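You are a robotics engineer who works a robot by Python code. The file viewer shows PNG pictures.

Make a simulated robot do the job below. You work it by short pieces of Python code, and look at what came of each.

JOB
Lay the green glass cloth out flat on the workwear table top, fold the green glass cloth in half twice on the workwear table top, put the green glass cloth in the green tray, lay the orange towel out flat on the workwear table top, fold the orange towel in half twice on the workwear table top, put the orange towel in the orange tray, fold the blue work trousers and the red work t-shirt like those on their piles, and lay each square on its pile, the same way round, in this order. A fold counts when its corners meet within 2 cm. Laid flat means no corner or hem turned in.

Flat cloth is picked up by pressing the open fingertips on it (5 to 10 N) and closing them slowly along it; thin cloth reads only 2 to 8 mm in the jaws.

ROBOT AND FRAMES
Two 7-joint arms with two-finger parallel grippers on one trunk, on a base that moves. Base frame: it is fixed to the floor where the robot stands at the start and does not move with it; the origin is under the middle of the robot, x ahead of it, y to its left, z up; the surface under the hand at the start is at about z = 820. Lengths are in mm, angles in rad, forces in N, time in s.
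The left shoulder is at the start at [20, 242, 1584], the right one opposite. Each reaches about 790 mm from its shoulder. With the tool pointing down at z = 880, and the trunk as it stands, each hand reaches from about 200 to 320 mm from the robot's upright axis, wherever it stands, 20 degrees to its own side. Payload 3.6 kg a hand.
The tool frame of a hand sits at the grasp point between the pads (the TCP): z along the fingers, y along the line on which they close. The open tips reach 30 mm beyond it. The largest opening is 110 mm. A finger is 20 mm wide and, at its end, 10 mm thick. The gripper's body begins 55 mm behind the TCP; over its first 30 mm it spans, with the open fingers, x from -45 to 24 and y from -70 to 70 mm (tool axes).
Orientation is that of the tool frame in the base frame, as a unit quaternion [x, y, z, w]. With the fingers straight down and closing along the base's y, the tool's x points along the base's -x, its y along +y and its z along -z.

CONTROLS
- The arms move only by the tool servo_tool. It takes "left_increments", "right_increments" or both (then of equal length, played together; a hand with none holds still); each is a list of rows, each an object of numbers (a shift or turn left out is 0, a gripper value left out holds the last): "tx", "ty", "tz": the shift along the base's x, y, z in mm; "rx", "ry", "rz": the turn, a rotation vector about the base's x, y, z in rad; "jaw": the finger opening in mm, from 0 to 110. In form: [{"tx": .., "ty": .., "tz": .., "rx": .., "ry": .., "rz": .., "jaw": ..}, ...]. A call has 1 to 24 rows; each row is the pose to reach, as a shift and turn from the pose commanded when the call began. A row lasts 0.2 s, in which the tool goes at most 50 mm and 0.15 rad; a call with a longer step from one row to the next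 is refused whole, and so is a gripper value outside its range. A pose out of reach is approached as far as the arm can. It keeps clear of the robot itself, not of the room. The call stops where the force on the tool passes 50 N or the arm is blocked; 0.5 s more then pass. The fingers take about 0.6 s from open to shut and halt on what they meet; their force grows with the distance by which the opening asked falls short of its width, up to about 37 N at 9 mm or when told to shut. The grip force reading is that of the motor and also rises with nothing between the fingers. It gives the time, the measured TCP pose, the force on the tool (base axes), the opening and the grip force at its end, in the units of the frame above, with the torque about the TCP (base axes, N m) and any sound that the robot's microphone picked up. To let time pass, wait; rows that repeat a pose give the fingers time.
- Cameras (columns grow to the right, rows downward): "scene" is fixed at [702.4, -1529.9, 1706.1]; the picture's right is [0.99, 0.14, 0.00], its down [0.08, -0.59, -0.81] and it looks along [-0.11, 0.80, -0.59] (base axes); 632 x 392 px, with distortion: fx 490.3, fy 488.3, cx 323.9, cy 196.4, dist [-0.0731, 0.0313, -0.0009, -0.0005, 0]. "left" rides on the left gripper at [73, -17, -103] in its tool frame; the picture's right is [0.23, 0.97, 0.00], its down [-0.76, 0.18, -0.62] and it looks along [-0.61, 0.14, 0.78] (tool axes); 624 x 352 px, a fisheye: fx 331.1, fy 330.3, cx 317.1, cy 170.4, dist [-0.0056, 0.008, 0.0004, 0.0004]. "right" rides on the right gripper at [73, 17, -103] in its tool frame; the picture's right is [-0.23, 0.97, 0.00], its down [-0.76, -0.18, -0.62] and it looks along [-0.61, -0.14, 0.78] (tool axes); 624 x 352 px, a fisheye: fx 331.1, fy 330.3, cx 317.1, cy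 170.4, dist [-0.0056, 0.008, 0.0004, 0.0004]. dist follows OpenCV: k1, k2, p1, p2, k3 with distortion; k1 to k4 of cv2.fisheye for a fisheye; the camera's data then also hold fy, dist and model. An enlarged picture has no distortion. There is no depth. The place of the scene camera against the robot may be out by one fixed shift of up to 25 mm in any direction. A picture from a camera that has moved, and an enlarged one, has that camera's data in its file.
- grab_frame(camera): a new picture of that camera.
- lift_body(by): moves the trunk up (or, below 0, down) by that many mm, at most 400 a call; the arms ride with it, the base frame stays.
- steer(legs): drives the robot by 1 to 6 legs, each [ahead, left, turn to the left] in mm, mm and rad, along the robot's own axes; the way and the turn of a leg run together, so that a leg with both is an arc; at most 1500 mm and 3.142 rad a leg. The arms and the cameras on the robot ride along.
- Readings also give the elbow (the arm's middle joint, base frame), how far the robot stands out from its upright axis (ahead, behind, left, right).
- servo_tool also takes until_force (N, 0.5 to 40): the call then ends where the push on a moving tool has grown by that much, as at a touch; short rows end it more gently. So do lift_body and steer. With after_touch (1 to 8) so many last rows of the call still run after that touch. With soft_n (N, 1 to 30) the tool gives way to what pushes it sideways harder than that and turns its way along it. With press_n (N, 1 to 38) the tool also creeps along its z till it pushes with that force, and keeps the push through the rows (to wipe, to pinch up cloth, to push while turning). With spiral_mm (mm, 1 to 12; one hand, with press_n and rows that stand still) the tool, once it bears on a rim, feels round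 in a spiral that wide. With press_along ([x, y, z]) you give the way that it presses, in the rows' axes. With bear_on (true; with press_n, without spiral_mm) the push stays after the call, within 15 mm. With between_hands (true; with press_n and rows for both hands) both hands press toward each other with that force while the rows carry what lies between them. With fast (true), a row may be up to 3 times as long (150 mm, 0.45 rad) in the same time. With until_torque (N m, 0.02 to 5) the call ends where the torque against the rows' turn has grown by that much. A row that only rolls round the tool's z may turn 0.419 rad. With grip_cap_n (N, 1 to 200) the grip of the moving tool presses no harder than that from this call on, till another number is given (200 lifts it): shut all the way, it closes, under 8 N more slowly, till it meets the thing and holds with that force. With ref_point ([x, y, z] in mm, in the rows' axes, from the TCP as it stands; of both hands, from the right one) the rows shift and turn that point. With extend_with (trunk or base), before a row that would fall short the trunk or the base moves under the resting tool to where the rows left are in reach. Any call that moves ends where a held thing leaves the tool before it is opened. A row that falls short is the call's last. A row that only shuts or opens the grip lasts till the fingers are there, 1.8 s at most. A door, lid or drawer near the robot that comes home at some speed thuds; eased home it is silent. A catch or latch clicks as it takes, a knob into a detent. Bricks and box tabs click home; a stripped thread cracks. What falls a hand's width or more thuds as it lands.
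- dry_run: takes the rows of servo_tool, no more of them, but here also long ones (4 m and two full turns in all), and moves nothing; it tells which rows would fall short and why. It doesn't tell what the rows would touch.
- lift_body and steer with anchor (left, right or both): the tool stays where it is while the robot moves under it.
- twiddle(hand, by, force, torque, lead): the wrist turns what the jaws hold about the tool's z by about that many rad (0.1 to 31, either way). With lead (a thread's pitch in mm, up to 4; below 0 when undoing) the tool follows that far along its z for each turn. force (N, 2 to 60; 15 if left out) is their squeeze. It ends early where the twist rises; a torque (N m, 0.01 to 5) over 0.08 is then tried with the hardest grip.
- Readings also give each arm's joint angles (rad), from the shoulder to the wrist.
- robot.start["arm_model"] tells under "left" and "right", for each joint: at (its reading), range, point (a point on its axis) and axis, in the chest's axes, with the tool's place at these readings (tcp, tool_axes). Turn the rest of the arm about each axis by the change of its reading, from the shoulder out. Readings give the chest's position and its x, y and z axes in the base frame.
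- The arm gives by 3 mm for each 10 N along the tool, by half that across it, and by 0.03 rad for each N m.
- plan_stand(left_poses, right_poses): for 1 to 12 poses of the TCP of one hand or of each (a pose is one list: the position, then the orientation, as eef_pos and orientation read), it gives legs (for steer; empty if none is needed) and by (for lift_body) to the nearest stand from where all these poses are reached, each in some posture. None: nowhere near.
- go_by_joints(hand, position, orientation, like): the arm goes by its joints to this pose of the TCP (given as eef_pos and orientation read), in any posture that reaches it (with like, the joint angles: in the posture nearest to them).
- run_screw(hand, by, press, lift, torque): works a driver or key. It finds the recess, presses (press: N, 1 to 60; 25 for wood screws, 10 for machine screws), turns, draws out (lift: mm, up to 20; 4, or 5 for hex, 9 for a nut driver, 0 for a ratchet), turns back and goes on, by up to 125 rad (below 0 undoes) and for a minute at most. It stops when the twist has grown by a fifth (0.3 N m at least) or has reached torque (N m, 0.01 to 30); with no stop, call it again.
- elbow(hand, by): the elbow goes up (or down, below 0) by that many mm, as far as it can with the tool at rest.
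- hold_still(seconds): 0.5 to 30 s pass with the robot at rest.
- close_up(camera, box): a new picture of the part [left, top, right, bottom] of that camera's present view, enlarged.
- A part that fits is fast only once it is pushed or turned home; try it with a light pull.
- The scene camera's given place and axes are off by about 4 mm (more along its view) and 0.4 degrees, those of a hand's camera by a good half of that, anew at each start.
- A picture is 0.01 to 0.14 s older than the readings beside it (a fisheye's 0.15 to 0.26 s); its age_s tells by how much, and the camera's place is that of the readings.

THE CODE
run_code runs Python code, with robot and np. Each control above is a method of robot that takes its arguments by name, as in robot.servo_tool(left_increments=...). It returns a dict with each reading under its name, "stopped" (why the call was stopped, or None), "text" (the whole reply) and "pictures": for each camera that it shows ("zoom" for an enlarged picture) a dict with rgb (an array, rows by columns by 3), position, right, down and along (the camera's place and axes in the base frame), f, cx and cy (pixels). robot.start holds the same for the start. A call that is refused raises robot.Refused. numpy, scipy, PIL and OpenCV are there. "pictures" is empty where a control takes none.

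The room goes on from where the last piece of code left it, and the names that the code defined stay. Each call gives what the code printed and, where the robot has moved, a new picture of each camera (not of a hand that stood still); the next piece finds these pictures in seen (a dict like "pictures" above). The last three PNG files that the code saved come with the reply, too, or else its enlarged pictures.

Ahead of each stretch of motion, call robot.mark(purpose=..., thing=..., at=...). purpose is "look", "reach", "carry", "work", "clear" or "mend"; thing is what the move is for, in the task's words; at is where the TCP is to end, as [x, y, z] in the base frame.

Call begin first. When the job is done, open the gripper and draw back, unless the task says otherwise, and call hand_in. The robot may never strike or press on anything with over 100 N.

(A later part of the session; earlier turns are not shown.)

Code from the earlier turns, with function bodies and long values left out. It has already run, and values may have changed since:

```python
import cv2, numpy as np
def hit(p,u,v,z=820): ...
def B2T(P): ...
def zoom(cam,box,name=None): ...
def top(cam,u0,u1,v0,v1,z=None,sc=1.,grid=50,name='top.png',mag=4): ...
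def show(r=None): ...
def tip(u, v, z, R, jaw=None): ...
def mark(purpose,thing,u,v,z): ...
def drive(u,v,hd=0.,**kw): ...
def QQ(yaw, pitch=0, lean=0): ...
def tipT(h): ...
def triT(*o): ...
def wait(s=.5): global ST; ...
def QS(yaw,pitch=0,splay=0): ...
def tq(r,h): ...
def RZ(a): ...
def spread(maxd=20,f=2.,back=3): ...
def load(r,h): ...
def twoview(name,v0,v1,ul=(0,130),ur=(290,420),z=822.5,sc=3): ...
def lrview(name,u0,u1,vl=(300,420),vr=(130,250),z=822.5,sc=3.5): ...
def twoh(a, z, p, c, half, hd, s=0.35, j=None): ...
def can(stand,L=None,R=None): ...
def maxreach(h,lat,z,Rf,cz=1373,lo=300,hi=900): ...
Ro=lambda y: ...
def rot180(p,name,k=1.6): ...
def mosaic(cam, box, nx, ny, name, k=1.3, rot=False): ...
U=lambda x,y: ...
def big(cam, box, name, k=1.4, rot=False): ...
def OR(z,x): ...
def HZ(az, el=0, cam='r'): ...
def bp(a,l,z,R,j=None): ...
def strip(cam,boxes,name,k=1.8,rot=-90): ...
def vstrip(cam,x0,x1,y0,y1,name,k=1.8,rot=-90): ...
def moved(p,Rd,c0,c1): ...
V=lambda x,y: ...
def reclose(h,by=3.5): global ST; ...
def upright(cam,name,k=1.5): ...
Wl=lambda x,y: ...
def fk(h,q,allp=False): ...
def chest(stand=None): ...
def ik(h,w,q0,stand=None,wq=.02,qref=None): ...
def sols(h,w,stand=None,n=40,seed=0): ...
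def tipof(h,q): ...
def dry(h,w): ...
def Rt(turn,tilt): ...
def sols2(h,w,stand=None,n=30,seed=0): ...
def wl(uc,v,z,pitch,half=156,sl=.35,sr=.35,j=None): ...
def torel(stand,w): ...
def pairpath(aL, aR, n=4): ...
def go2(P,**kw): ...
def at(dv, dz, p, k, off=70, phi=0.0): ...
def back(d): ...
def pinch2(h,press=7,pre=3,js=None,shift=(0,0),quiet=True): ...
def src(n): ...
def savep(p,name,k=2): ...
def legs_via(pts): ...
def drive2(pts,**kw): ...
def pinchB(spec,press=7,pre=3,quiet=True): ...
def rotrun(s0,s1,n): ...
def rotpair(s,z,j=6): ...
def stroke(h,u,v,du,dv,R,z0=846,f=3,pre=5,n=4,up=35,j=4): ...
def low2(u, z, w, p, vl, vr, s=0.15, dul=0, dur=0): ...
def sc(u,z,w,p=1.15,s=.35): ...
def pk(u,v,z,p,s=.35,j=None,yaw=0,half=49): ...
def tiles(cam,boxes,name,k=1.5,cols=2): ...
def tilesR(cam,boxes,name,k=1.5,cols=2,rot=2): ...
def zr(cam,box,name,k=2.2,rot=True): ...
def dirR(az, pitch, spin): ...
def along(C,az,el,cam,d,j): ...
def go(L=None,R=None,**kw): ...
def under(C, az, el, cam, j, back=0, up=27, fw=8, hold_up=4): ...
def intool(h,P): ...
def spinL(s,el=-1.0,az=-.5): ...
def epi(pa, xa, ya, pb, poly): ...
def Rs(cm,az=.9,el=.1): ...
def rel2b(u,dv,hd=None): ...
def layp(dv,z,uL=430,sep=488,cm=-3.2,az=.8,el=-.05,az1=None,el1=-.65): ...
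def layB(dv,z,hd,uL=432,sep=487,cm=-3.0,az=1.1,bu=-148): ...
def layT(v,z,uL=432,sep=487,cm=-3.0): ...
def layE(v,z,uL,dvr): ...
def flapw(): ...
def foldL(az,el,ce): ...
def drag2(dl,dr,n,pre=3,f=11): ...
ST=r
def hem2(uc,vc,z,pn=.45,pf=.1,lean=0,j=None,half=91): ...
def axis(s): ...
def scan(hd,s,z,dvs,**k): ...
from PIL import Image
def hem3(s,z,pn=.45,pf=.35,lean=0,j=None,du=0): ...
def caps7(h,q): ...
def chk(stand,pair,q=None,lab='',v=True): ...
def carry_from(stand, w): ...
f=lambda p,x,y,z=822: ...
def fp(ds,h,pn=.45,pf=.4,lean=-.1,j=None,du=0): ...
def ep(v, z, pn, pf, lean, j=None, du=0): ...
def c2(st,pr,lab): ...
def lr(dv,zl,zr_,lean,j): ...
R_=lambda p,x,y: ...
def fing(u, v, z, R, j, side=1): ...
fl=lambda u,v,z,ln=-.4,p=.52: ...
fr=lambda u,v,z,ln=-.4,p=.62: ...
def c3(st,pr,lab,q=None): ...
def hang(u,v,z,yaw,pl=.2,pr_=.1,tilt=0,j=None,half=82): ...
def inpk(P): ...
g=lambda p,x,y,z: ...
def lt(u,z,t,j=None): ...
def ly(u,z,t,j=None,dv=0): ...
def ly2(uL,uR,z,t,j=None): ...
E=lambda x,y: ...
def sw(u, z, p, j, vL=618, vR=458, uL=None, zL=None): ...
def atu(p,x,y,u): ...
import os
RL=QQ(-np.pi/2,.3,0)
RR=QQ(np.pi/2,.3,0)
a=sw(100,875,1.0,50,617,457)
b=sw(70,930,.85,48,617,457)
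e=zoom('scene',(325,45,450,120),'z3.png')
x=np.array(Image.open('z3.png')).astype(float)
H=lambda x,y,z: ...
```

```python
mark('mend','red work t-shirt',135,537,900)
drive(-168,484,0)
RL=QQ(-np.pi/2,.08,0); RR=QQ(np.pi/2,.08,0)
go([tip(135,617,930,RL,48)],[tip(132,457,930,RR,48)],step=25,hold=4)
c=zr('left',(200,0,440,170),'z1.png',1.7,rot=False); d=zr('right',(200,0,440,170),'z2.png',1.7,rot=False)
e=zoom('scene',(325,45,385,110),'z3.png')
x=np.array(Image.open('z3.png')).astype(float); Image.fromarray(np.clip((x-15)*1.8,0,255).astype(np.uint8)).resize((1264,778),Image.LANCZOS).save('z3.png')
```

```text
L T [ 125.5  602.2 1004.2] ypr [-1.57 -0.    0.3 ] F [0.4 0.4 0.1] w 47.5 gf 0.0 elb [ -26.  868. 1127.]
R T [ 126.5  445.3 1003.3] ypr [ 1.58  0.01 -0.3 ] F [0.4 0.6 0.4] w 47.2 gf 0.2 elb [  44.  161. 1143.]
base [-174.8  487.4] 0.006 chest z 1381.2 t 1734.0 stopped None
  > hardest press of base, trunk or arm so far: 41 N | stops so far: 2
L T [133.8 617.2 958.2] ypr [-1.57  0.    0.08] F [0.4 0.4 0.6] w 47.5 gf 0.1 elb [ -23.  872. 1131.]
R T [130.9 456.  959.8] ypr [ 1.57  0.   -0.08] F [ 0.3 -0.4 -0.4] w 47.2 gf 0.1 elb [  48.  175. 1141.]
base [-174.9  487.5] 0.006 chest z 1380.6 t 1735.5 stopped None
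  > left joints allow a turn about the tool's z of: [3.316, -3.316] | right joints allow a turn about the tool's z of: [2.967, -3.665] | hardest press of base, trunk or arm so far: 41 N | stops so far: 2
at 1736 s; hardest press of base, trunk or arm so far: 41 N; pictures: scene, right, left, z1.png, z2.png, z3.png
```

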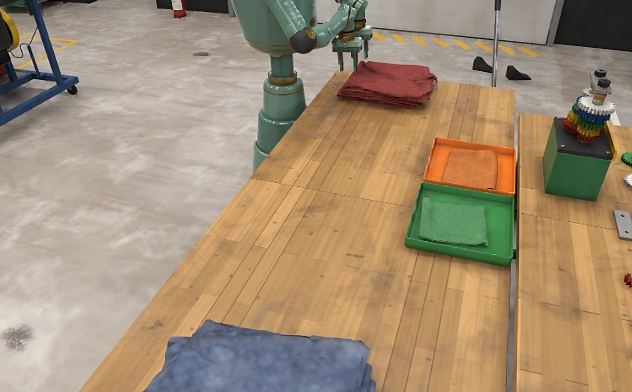

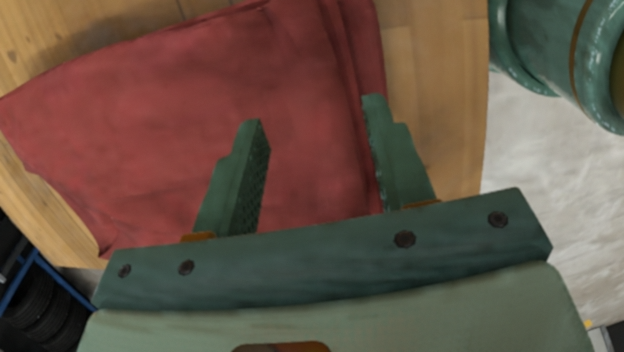

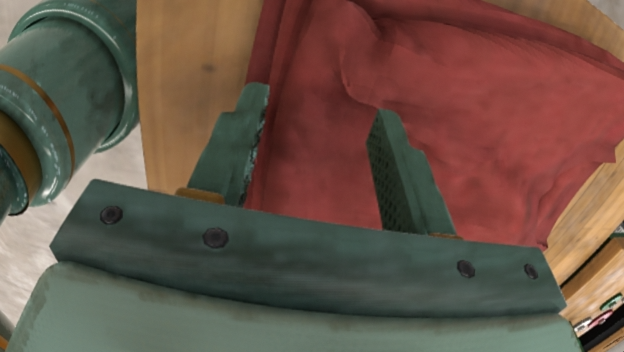

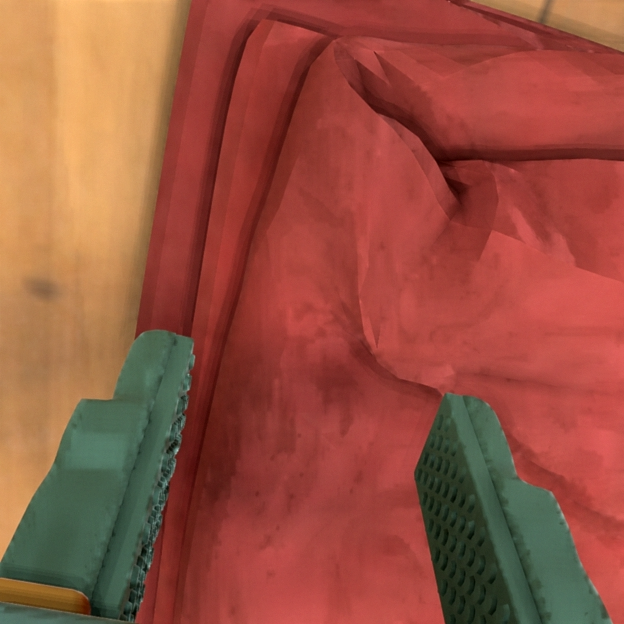

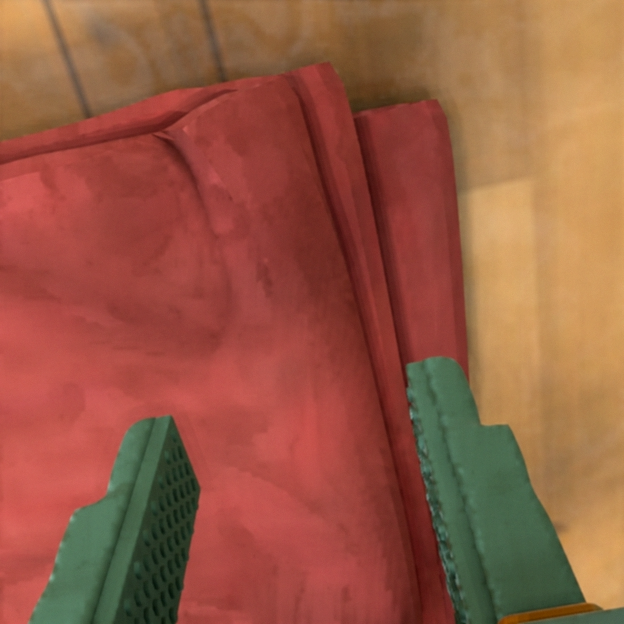

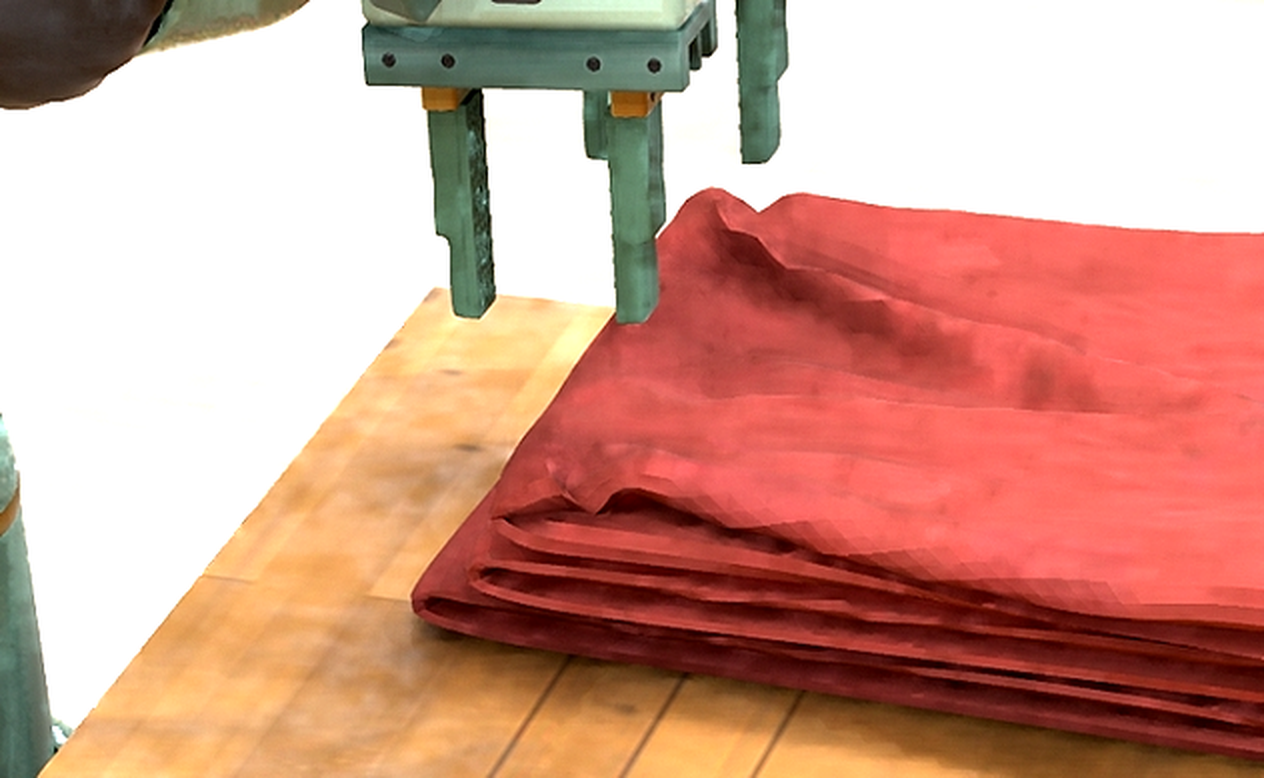

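```python
print('L mine',[g(c,x,y,874) for x,y in[(335,42),(290,140),(250,270),(215,420),(178,620)]],'pile',[g(c,x,y,854) for x,y in[(262,22),(228,130),(197,300),(155,620)]])
print('R mine',[g(d,x,y,874) for x,y in[(290,80),(325,210),(370,380),(420,620)]],'pile',[g(d,x,y,854) for x,y in[(332,65),(370,200),(400,360)]])
print(triT((e,472/2,578/2),(d,332,66)),triT((e,493/2,520/2),(d,288,77)))
```

```text
L mine [array([132., 673., 874.]), array([127., 653., 874.]), array([124., 623., 874.]), array([122., 580., 874.]), array([121., 499., 874.])] pile [array([118., 671., 854.]), array([114., 648., 854.]), array([113., 605., 854.]), array([114., 477., 854.])]
R mine [array([125., 402., 874.]), array([123., 430., 874.]), array([121., 477., 874.]), array([119., 574., 874.])] pile [array([117., 403., 854.]), array([113., 435., 854.]), array([112., 482., 854.])]
(array([118. , 403.8, 852.3]), array([0.9, 0.9])) (array([126. , 401. , 875.9]), array([1., 1.]))
at 1736 s; hardest press of base, trunk or arm so far: 41 N; pictures: none, as the robot has not moved
```

```python
go([tip(140,617,900,RL,46),tip(140,617,878,RL,46)],[tip(138,458,900,RR,46),tip(138,458,878,RR,46)],step=18,quiet=True)
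r=pinchB({'left':(3,0),'right':(3,0)},press=7,pre=4); print(r['stopped'])
wait(.5); show()
c=zr('left',(230,0,420,170),'z1.png',1.8,rot=False); d=zr('right',(230,0,420,170),'z2.png',1.8,rot=False)
e=zoom('scene',(325,45,450,120),'z3.png')
x=np.array(Image.open('z3.png')).astype(float); Image.fromarray(np.clip((x-15)*1.8,0,255).astype(np.uint8)).resize((1264,778),Image.LANCZOS).save('z3.png')
```

```text
left: Fz -8.5 y-load 0 tipz 872.70 roll 0.082 w 7.5 gf 27.8
right: Fz -7.7 y-load 1 tipz 870.61 roll -0.085 w 6.5 gf 26.5
None
L T [142.5 615.7 902.6] ypr [-1.57 -0.    0.08] F [ 0.6 -1.8  7.2] w 7.5 gf 28.1 elb [ -29.  861. 1124.]
R T [141.7 458.9 900.5] ypr [ 1.57  0.   -0.09] F [0.7 0.8 7.5] w 6.5 gf 26.7 elb [  37.  187. 1126.]
base [-174.9  487.5] 0.006 chest z 1380.6 t 1740.1 stopped None
  > hardest press of base, trunk or arm so far: 41 N | stops so far: 2
at 1740 s; hardest press of base, trunk or arm so far: 41 N; pictures: scene, right, left, z1.png, z2.png, z3.png
```

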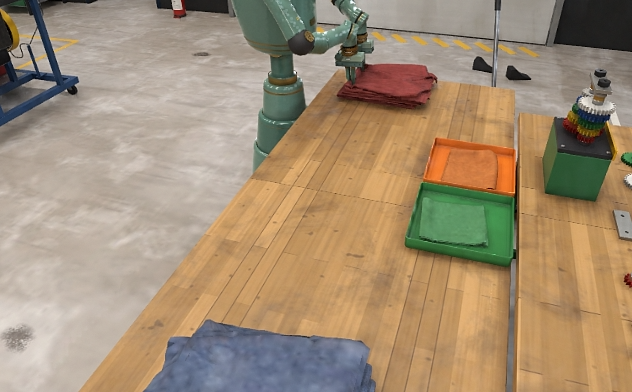

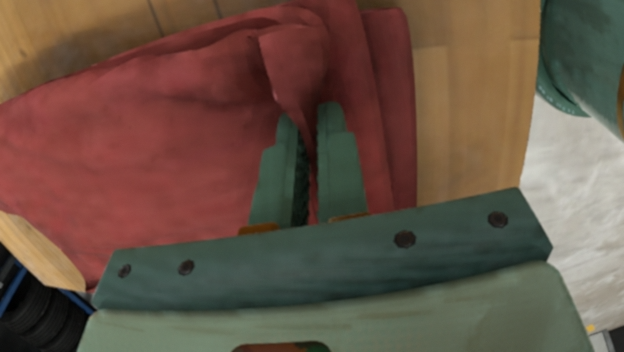

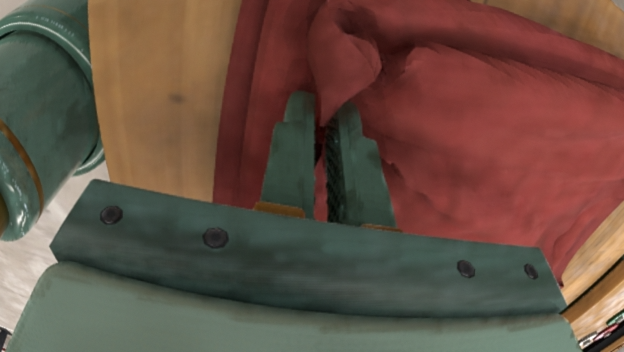

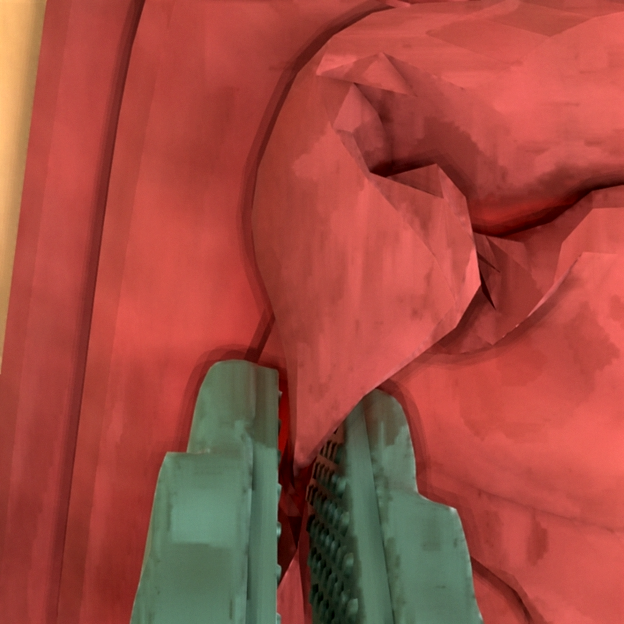

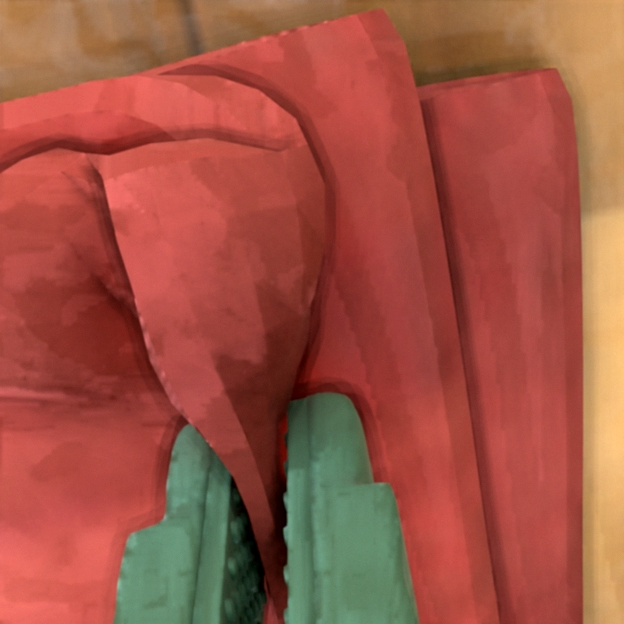

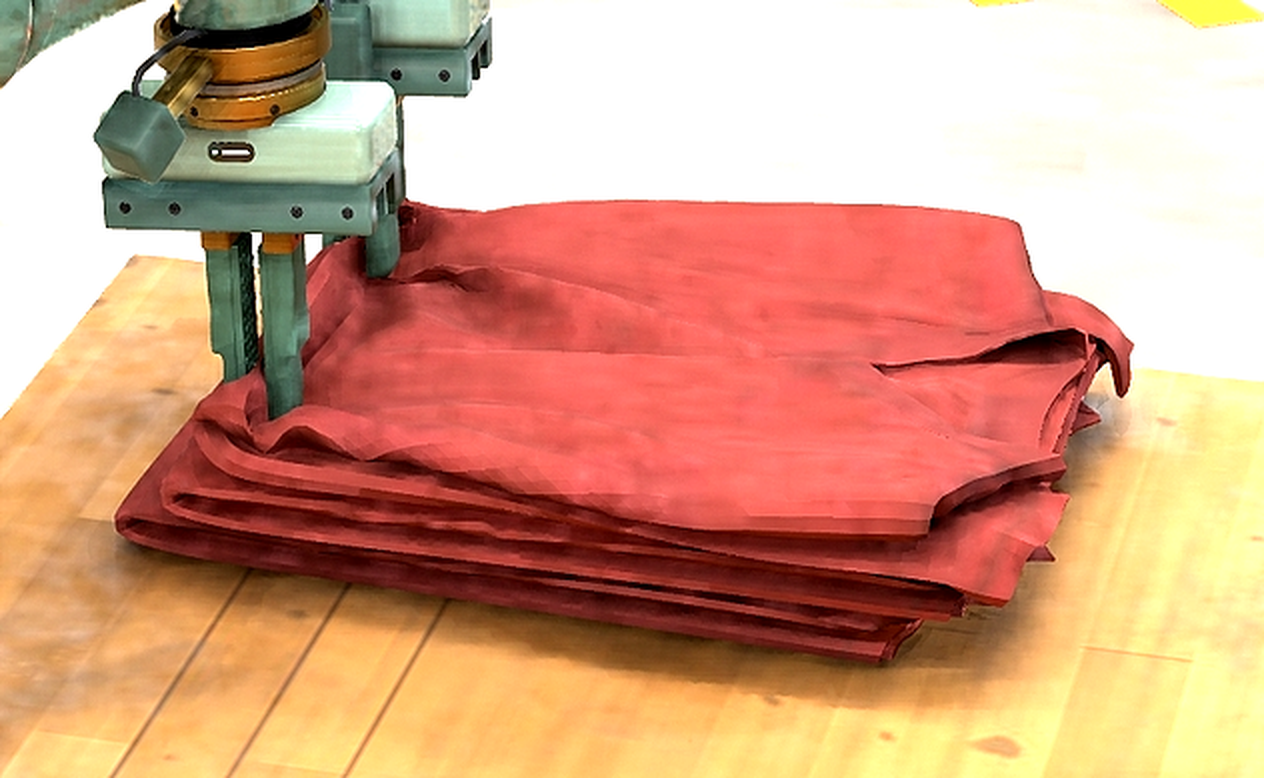

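```python
mark('mend','pile of red work t-shirts',115,537,900)
r=drag2((-33,0),(-26,0),9,pre=1,f=8)
wait(.5); show()
e=zoom('scene',(325,45,450,120),'z3.png')
x=np.array(Image.open('z3.png')).astype(float); Image.fromarray(np.clip((x-15)*1.8,0,255).astype(np.uint8)).resize((1264,778),Image.LANCZOS).save('z3.png')
c=zr('left',(200,0,420,170),'z1.png',1.8,rot=False); d=zr('right',(230,0,440,170),'z2.png',1.8,rot=False)
```

```text
['left: Fz -7.7 y-load 6 tipz 873.72 roll 0.090 w 7.5', 'right: Fz -7.9 y-load -11 tipz 870.92 roll -0.089 w 6.5'] [array([114., 617., 874.]), array([121., 459., 871.])] None
L T [111.5 616.7 903.6] ypr [-1.57  0.    0.09] F [ 3.5 -0.4  6.3] w 7.5 gf 28.0 elb [ -48.  867. 1119.]
R T [118.7 459.  900.8] ypr [ 1.57  0.   -0.09] F [3.3 0.4 7.4] w 6.5 gf 26.3 elb [  21.  183. 1120.]
base [-174.9  487.5] 0.006 chest z 1380.1 t 1743.2 stopped None
  > hardest press of base, trunk or arm so far: 41 N | stops so far: 2
at 1746 s; hardest press of base, trunk or arm so far: 41 N; pictures: scene, right, left, z3.png, z1.png, z2.png
```

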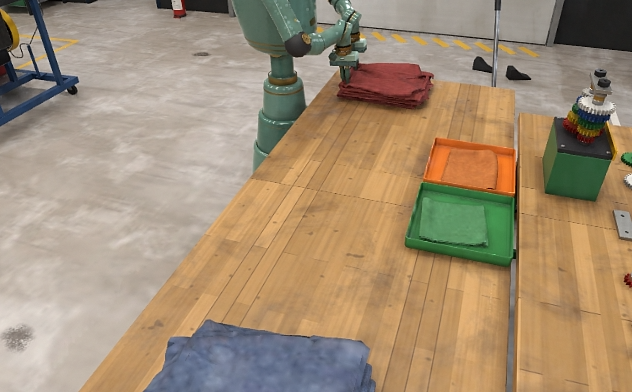

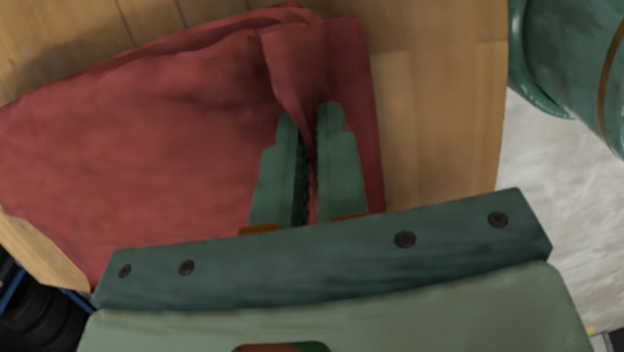

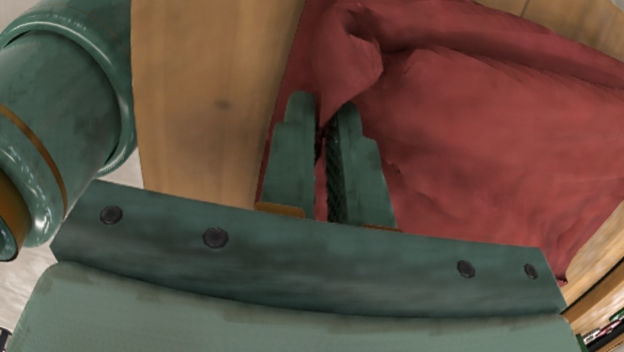

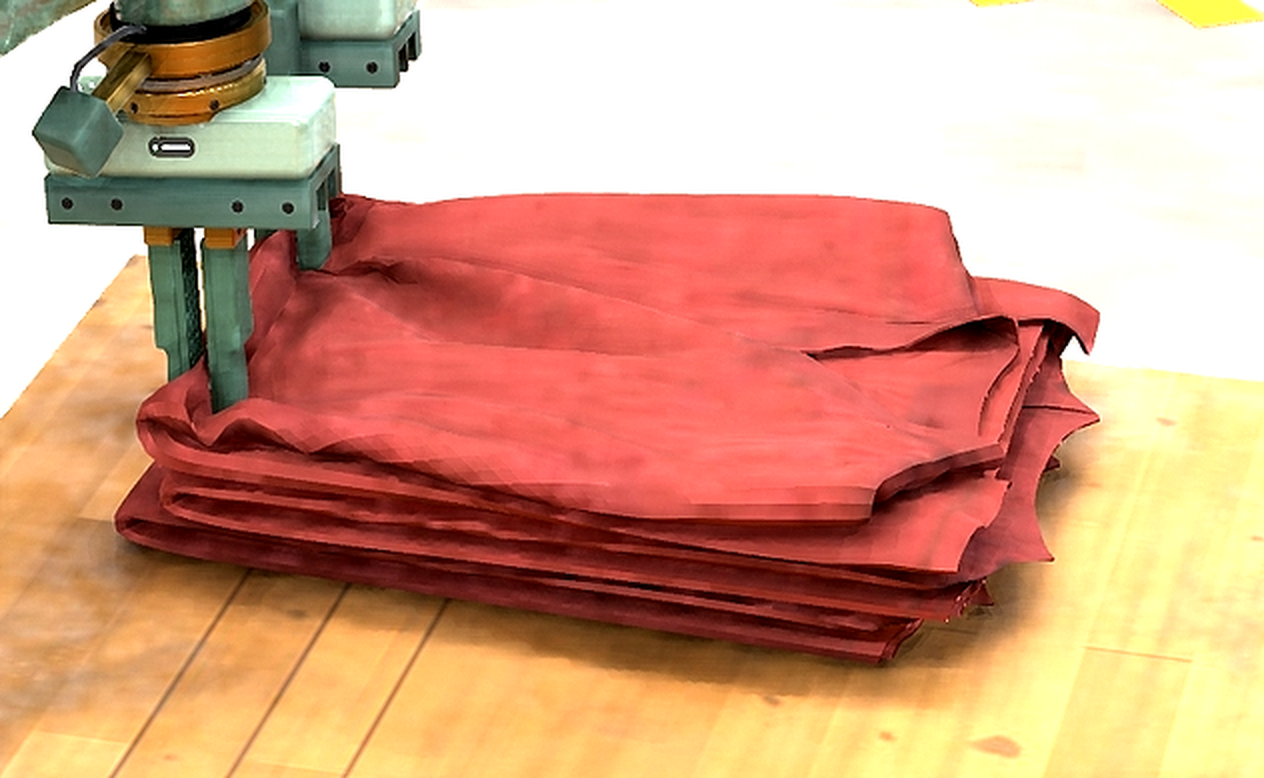

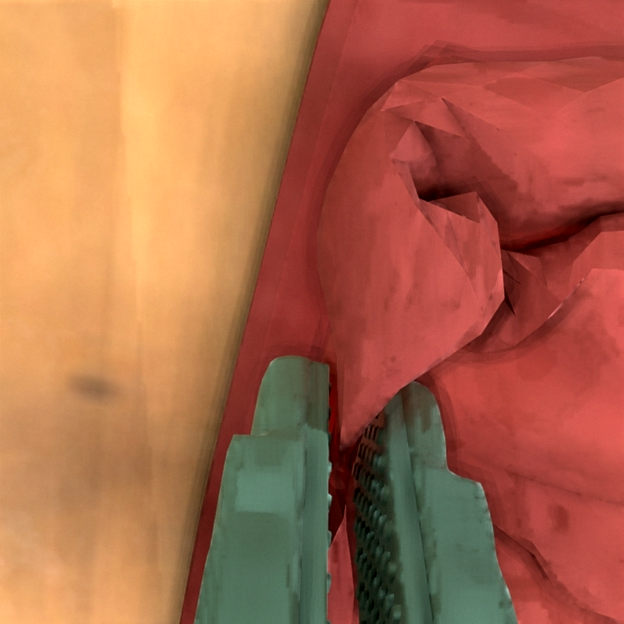

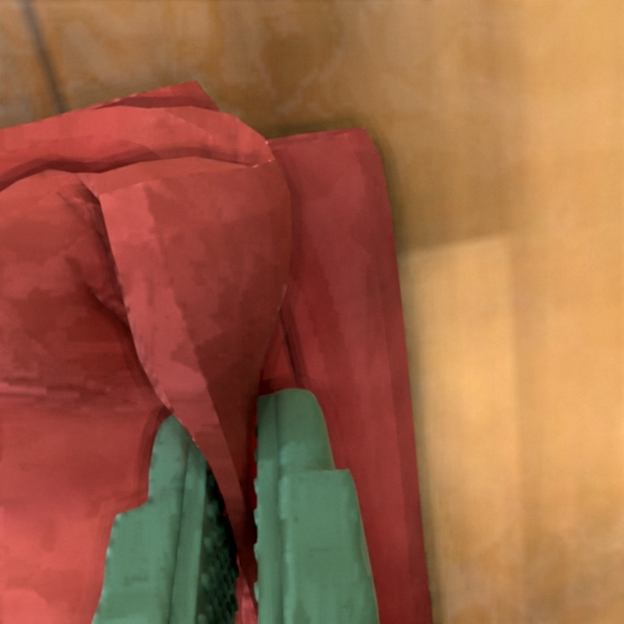

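```python
tl_,tr_=tipT('left'),tipT('right'); hw=np.linalg.norm(tl_-tr_)/2; print(tl_,tr_,hw)
mark('mend','red work t-shirt',160,537,920)
def lz(u,z,t,j=None,v=538,yaw=0,pl=0,pr_=0): return hang(u,v,z,-np.pi/2+yaw,pl,pr_,t,j,half=hw)
go2([lz(128,912,.1),lz(215,1040,.1),lz(310,1170,.1),lz(360,1265,.1)],hold=5)
e=zoom('scene',(335,0,455,115),'z3.png')
x=np.array(Image.open('z3.png')).astype(float); Image.fromarray(np.clip((x-15)*1.8,0,255).astype(np.uint8)).resize((1264,778),Image.LANCZOS).save('z3.png')
c=zr('left',(160,0,440,200),'z1.png',2.,rot=False); d=zr('right',(200,0,480,200),'z2.png',2.,rot=False)
```

```text
[114.2  616.51 873.72] [121.41 459.01 870.92] 78.84732352343019
!! left off by 6.6 0.01
L T [ 352.7  619.2 1290.5] ypr [-1.57 -0.    0.09] F [-0.5 -0.7 -0.5] w 7.1 gf 26.4 elb [ 158.  820. 1376.]
R T [ 354.4  457.7 1292.2] ypr [ 1.57 -0.   -0.09] F [ 0.1  1.4 -0.8] w 6.4 gf 25.2 elb [ 170.  243. 1378.]
base [-174.9  487.5] 0.006 chest z 1381.1 t 1750.3 stopped None
  > left joints allow a turn about the tool's z of: [3.491, -3.491] | right joints allow a turn about the tool's z of: [3.316, -3.491] | hardest press of base, trunk or arm so far: 41 N | stops so far: 2
at 1753 s; hardest press of base, trunk or arm so far: 41 N; pictures: scene, right, left, z3.png, z1.png, z2.png
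```

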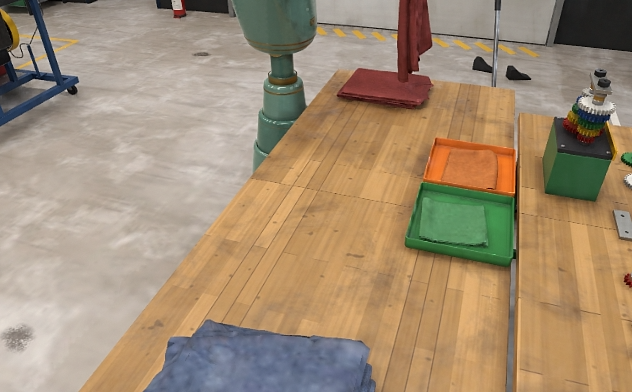

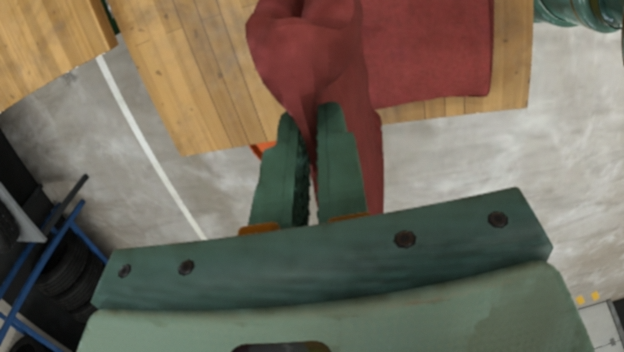

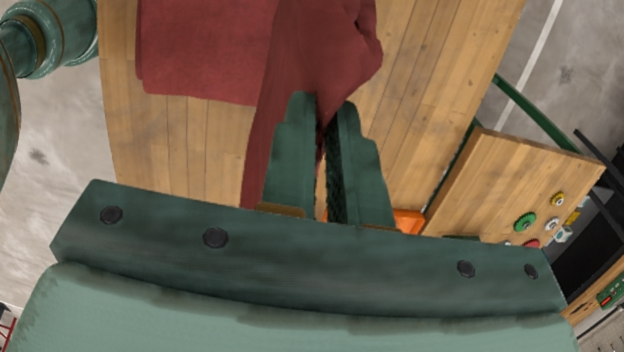

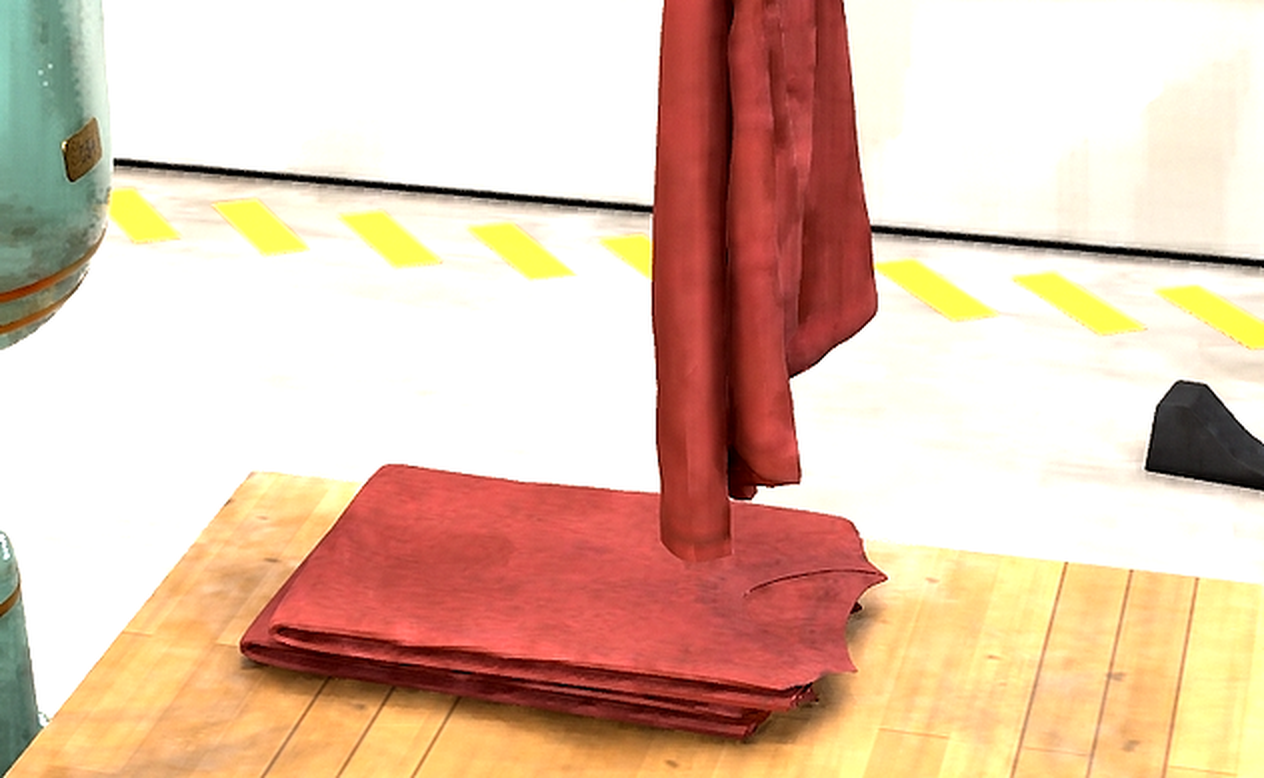

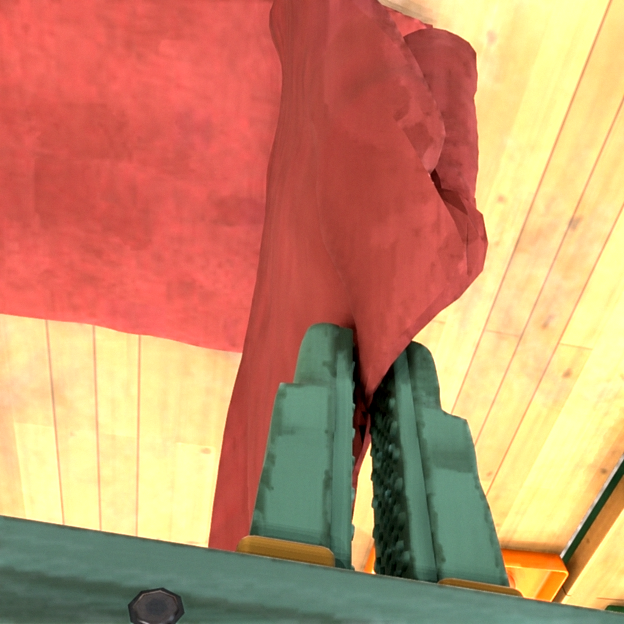

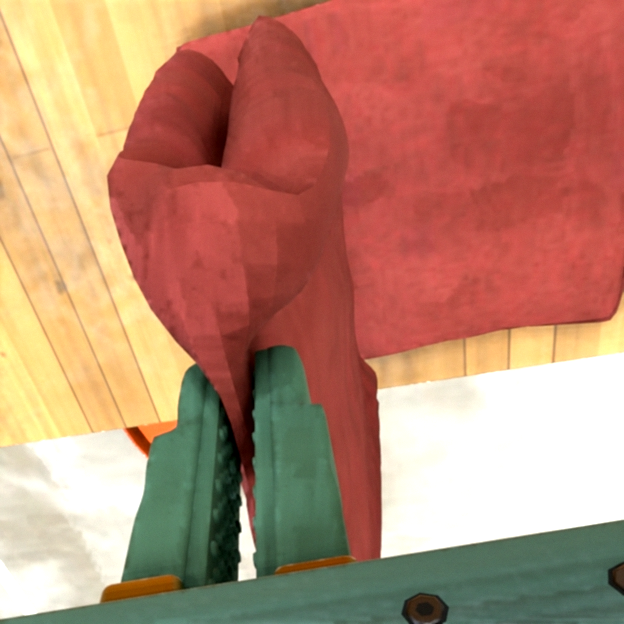

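```python
E=lambda x,y:(e,x/2,y/2)
for lab,o in dict(hemR=(E(705,560),(d,262,18)),shR=(E(798,480),(d,185,52)),shL=(E(877,312),(c,472,45))).items():
    X,res=triT(*o); print(lab,X,res,inpk(X))
print('pile far right',triT(E(790,690),(d,180,48)),'pile near left',triT(E(385,465),(d,614,318)))
H=lambda x,y,z:B2T(hit(e,x/2,y/2,z)).round(1)
print('neck',H(886,577,846),H(855,673,846),'near right',H(272,630,852),'shL',H(853,520,858))
tl=top('scene',60,540,340,760,z=858,sc=2,name='z2.png')
```

```text
hemR [372.6 398.5 933.5] [8.8 8.8] [  15. -140. -328.]
shR [417.1 402.9 983.9] [12.4 12.4] [  60. -136. -278.]
shL [432.9 677.7 994.3] [1.4 1.4] [  78.  138. -267.]
pile far right (array([435.4, 403.8, 857.5]), array([2.9, 2.9])) pile near left (array([116.1, 675.9, 859.3]), array([1.2, 1.2]))
neck [466.8 616.1 846. ] [469.  465.8 846. ] near right [116.3 409.3 852. ] shL [435.7 674.4 858. ]
at 1755 s; hardest press of base, trunk or arm so far: 41 N; pictures: z2.png
```

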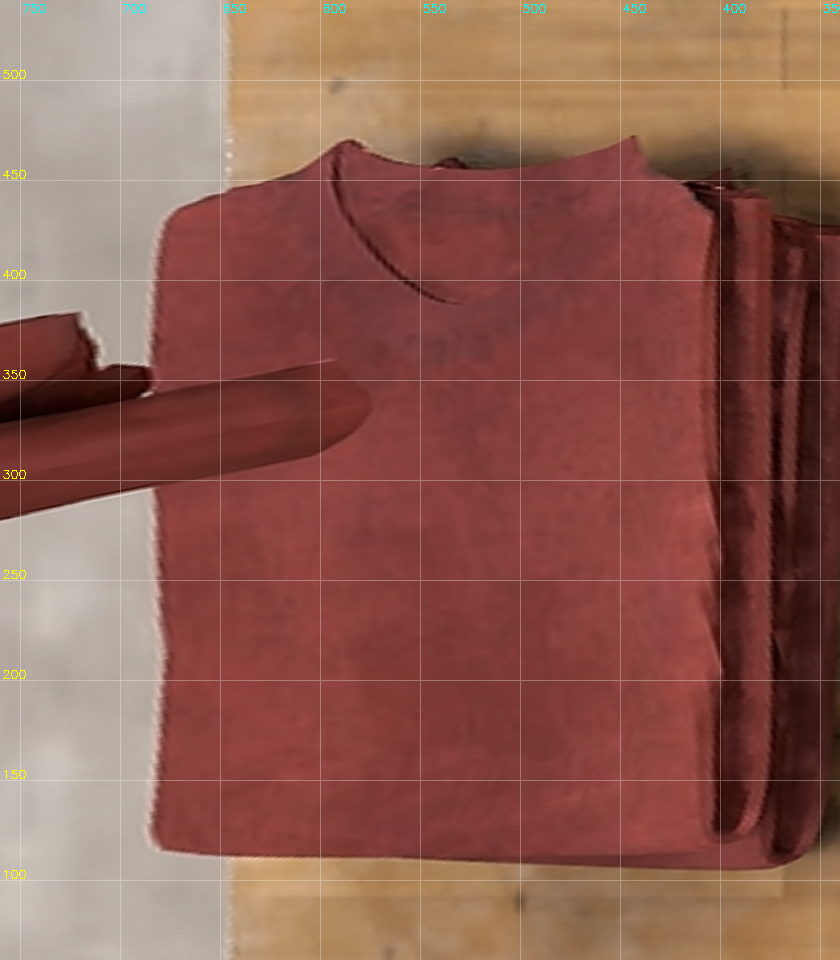

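```python
drive(-150,478,0)
pr=lz(430,1250,.22,v=540,pl=.28,pr_=-.28)
q0={h:np.array(ST[h+'_joint angles']) for h in('left','right')}; c3(None,pr,'a'); c3(None,lz(492,1200,.4,v=540,pl=.28,pr_=-.28),'b')
go2([pr],step=25,hold=6)
e=zoom('scene',(350,0,470,115),'z3.png')
x=np.array(Image.open('z3.png')).astype(float); Image.fromarray(np.clip((x-15)*1.8,0,255).astype(np.uint8)).resize((1264,778),Image.LANCZOS).save('z3.png')
c=zr('left',(150,0,450,220),'z1.png',2.,rot=False); d=zr('right',(200,0,500,220),'z2.png',2.,rot=False)
```

```text
L T [ 379.9  605.4 1291.5] ypr [-1.58 -0.    0.09] F [ 1.2 -2.4 -1.2] w 7.1 gf 25.5 elb [ 183.  809. 1376.]
R T [ 380.6  444.8 1291.2] ypr [ 1.56 -0.   -0.09] F [ 0.4  0.9 -0.9] w 6.4 gf 25.6 elb [ 191.  233. 1374.]
base [-147.4  474.9] 0.0 chest z 1381.5 t 1756.0 stopped None
  > hardest press of base, trunk or arm so far: 41 N | stops so far: 2
a l [ 1.33  0.43 -0.83  1.34  1.98 -2.17 -0.11] e0 sc26 | r [ 1.42  0.13 -0.96  1.17  1.84 -2.05 -0.03] e0 sc25 |  mut 124
      elbows [309. 353. -49.] [ 331. -259.  -29.]
b l [ 1.3   0.42 -0.95  1.21  1.65 -1.72 -0.47] e0 sc44 | r [ 1.4   0.12 -1.1   1.02  1.56 -1.62 -0.36] e0 sc43 |  mut 124
      elbows [308. 348. -62.] [ 330. -254.  -39.]
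L T [ 422.9  627.6 1279.1] ypr [-1.63  0.27  0.23] F [ 0.7 -1.   0.3] w 7.1 gf 26.0 elb [ 170.  819. 1314.]
R T [ 420.7  453.2 1278.8] ypr [ 1.63  0.27 -0.23] F [-0.5 -0.2 -1.3] w 6.4 gf 25.9 elb [ 190.  224. 1326.]
base [-147.6  475. ] 0.0 chest z 1381.2 t 1761.2 stopped None
  > left joints allow a turn about the tool's z of: [3.142, -3.316] | right joints allow a turn about the tool's z of: [3.142, -2.967] | hardest press of base, trunk or arm so far: 41 N | stops so far: 2
at 1762 s; hardest press of base, trunk or arm so far: 41 N; pictures: scene, right, left, z3.png, z1.png, z2.png
```

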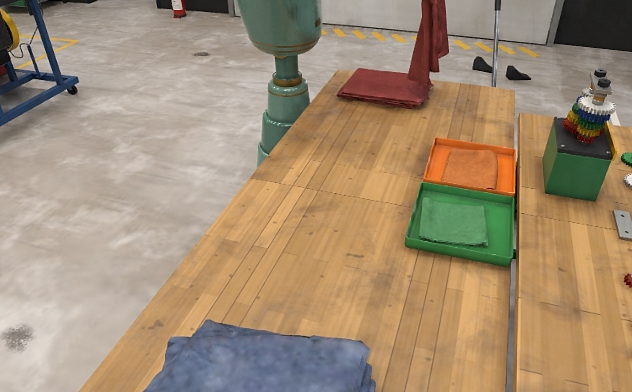

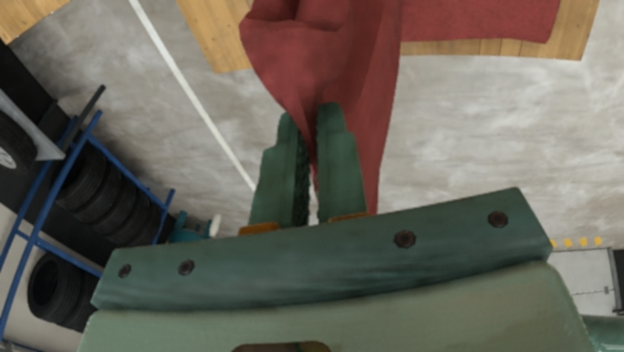

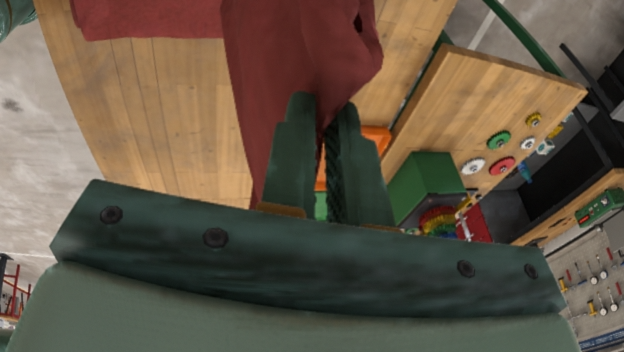

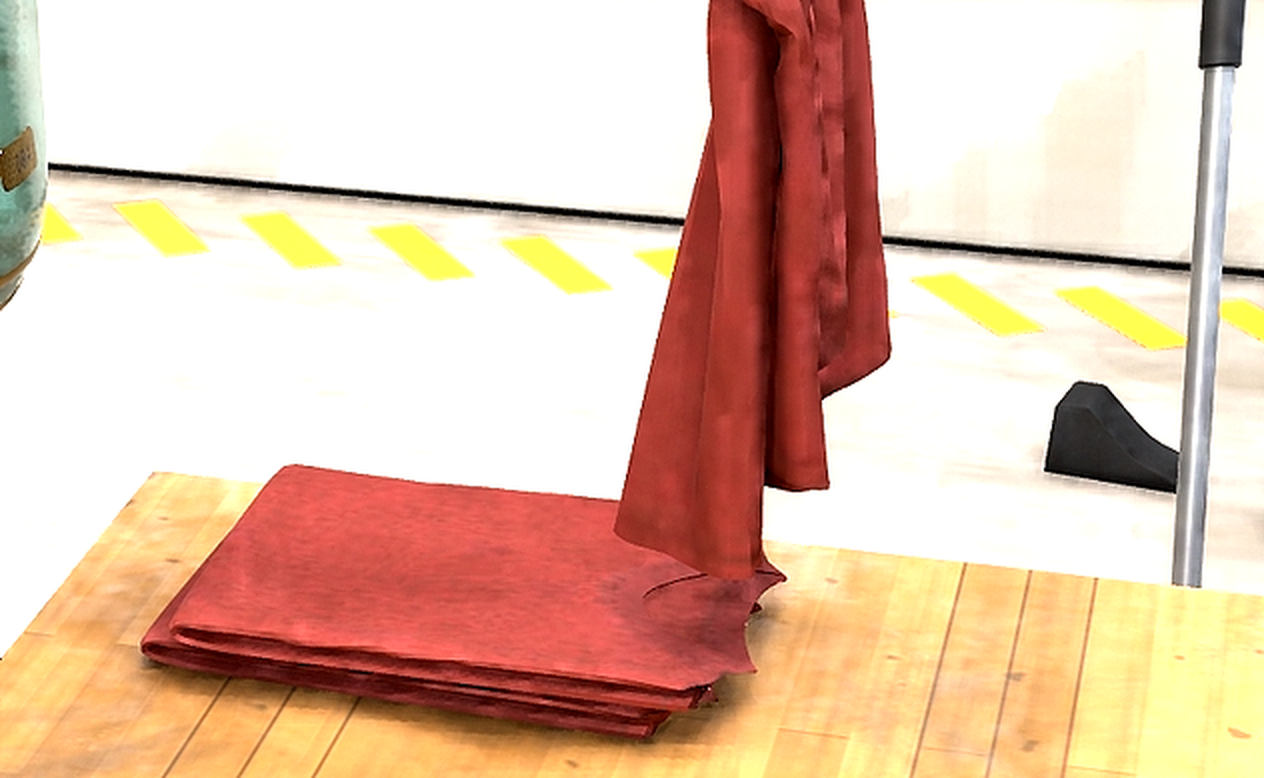

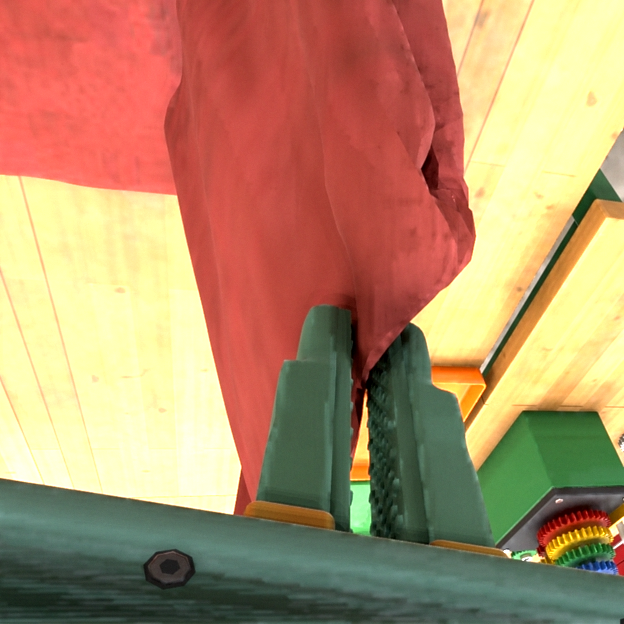

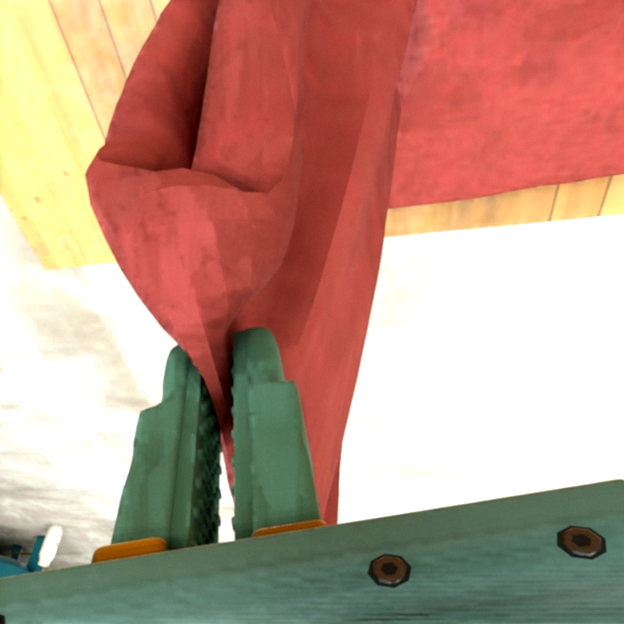

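```python
H=lambda x,y,z:B2T(hit(e,x/2,y/2,z)).round(1)
for lab,x,y,zs in[('shR',828,488,(965,975,985)),('shL',889,355,(975,985,995)),('hemR',752,578,(915,925,935)),('pleat',615,532,(925,940))]:
    print(lab,[inpk(H(x,y,z)) for z in zs])
```

```text
shR [array([  70.,  -69., -286.]), array([  72.,  -95., -276.]), array([  74., -120., -266.])]
shL [array([  77.,  138., -276.]), array([  80.,  109., -266.]), array([  82.,   81., -256.])]
hemR [array([  35.,  -95., -336.]), array([  38., -118., -326.]), array([  41., -142., -316.])]
pleat [array([ -51.,  -75., -326.]), array([ -45., -111., -311.])]
at 1762 s; hardest press of base, trunk or arm so far: 41 N; pictures: none, as the robot has not moved
```

```python
mark('carry','red work t-shirt',160,540,920)
def lw(u,z,t,s=.2,j=None,du=0): 
    l,_=lz(u+du,z,t,j,v=539,pl=s,pr_=-s); _,r_=lz(u-du,z,t,j,v=539,pl=s,pr_=-s); return l,r_
Pp=[lw(492,1220,.42),lw(492,1186,.42),lw(468,1168,.36),lw(430,1158,.28),lw(385,1150,.2),lw(346,1143,.15),lw(318,1120,.15),lw(280,1080,.15)]
go2(Pp,step=20,hold=3)
e=zoom('scene',(335,20,465,120),'z3.png')
x=np.array(Image.open('z3.png')).astype(float); Image.fromarray(np.clip((x-15)*1.8,0,255).astype(np.uint8)).resize((1264,778),Image.LANCZOS).save('z3.png')
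c=zr('left',(230,0,500,170),'z1.png',2.,rot=False); d=zr('right',(150,0,420,170),'z2.png',2.,rot=False)
```

```text
L T [ 274.9  623.5 1108.7] ypr [-1.6   0.2   0.15] F [ 0.8 -0.5 -0.4] w 6.8 gf 25.8 elb [  79.  880. 1198.]
R T [ 273.3  454.9 1111.7] ypr [ 1.61  0.19 -0.16] F [ 0.1  0.  -0.7] w 6.5 gf 25.4 elb [ 129.  172. 1199.]
base [-147.6  475. ] 0.0 chest z 1381.3 t 1766.5 stopped None
  > left joints allow a turn about the tool's z of: [3.142, -2.793] | right joints allow a turn about the tool's z of: [2.618, -3.316] | hardest press of base, trunk or arm so far: 41 N | stops so far: 2
at 1767 s; hardest press of base, trunk or arm so far: 41 N; pictures: scene, right, left, z3.png, z1.png, z2.png
```

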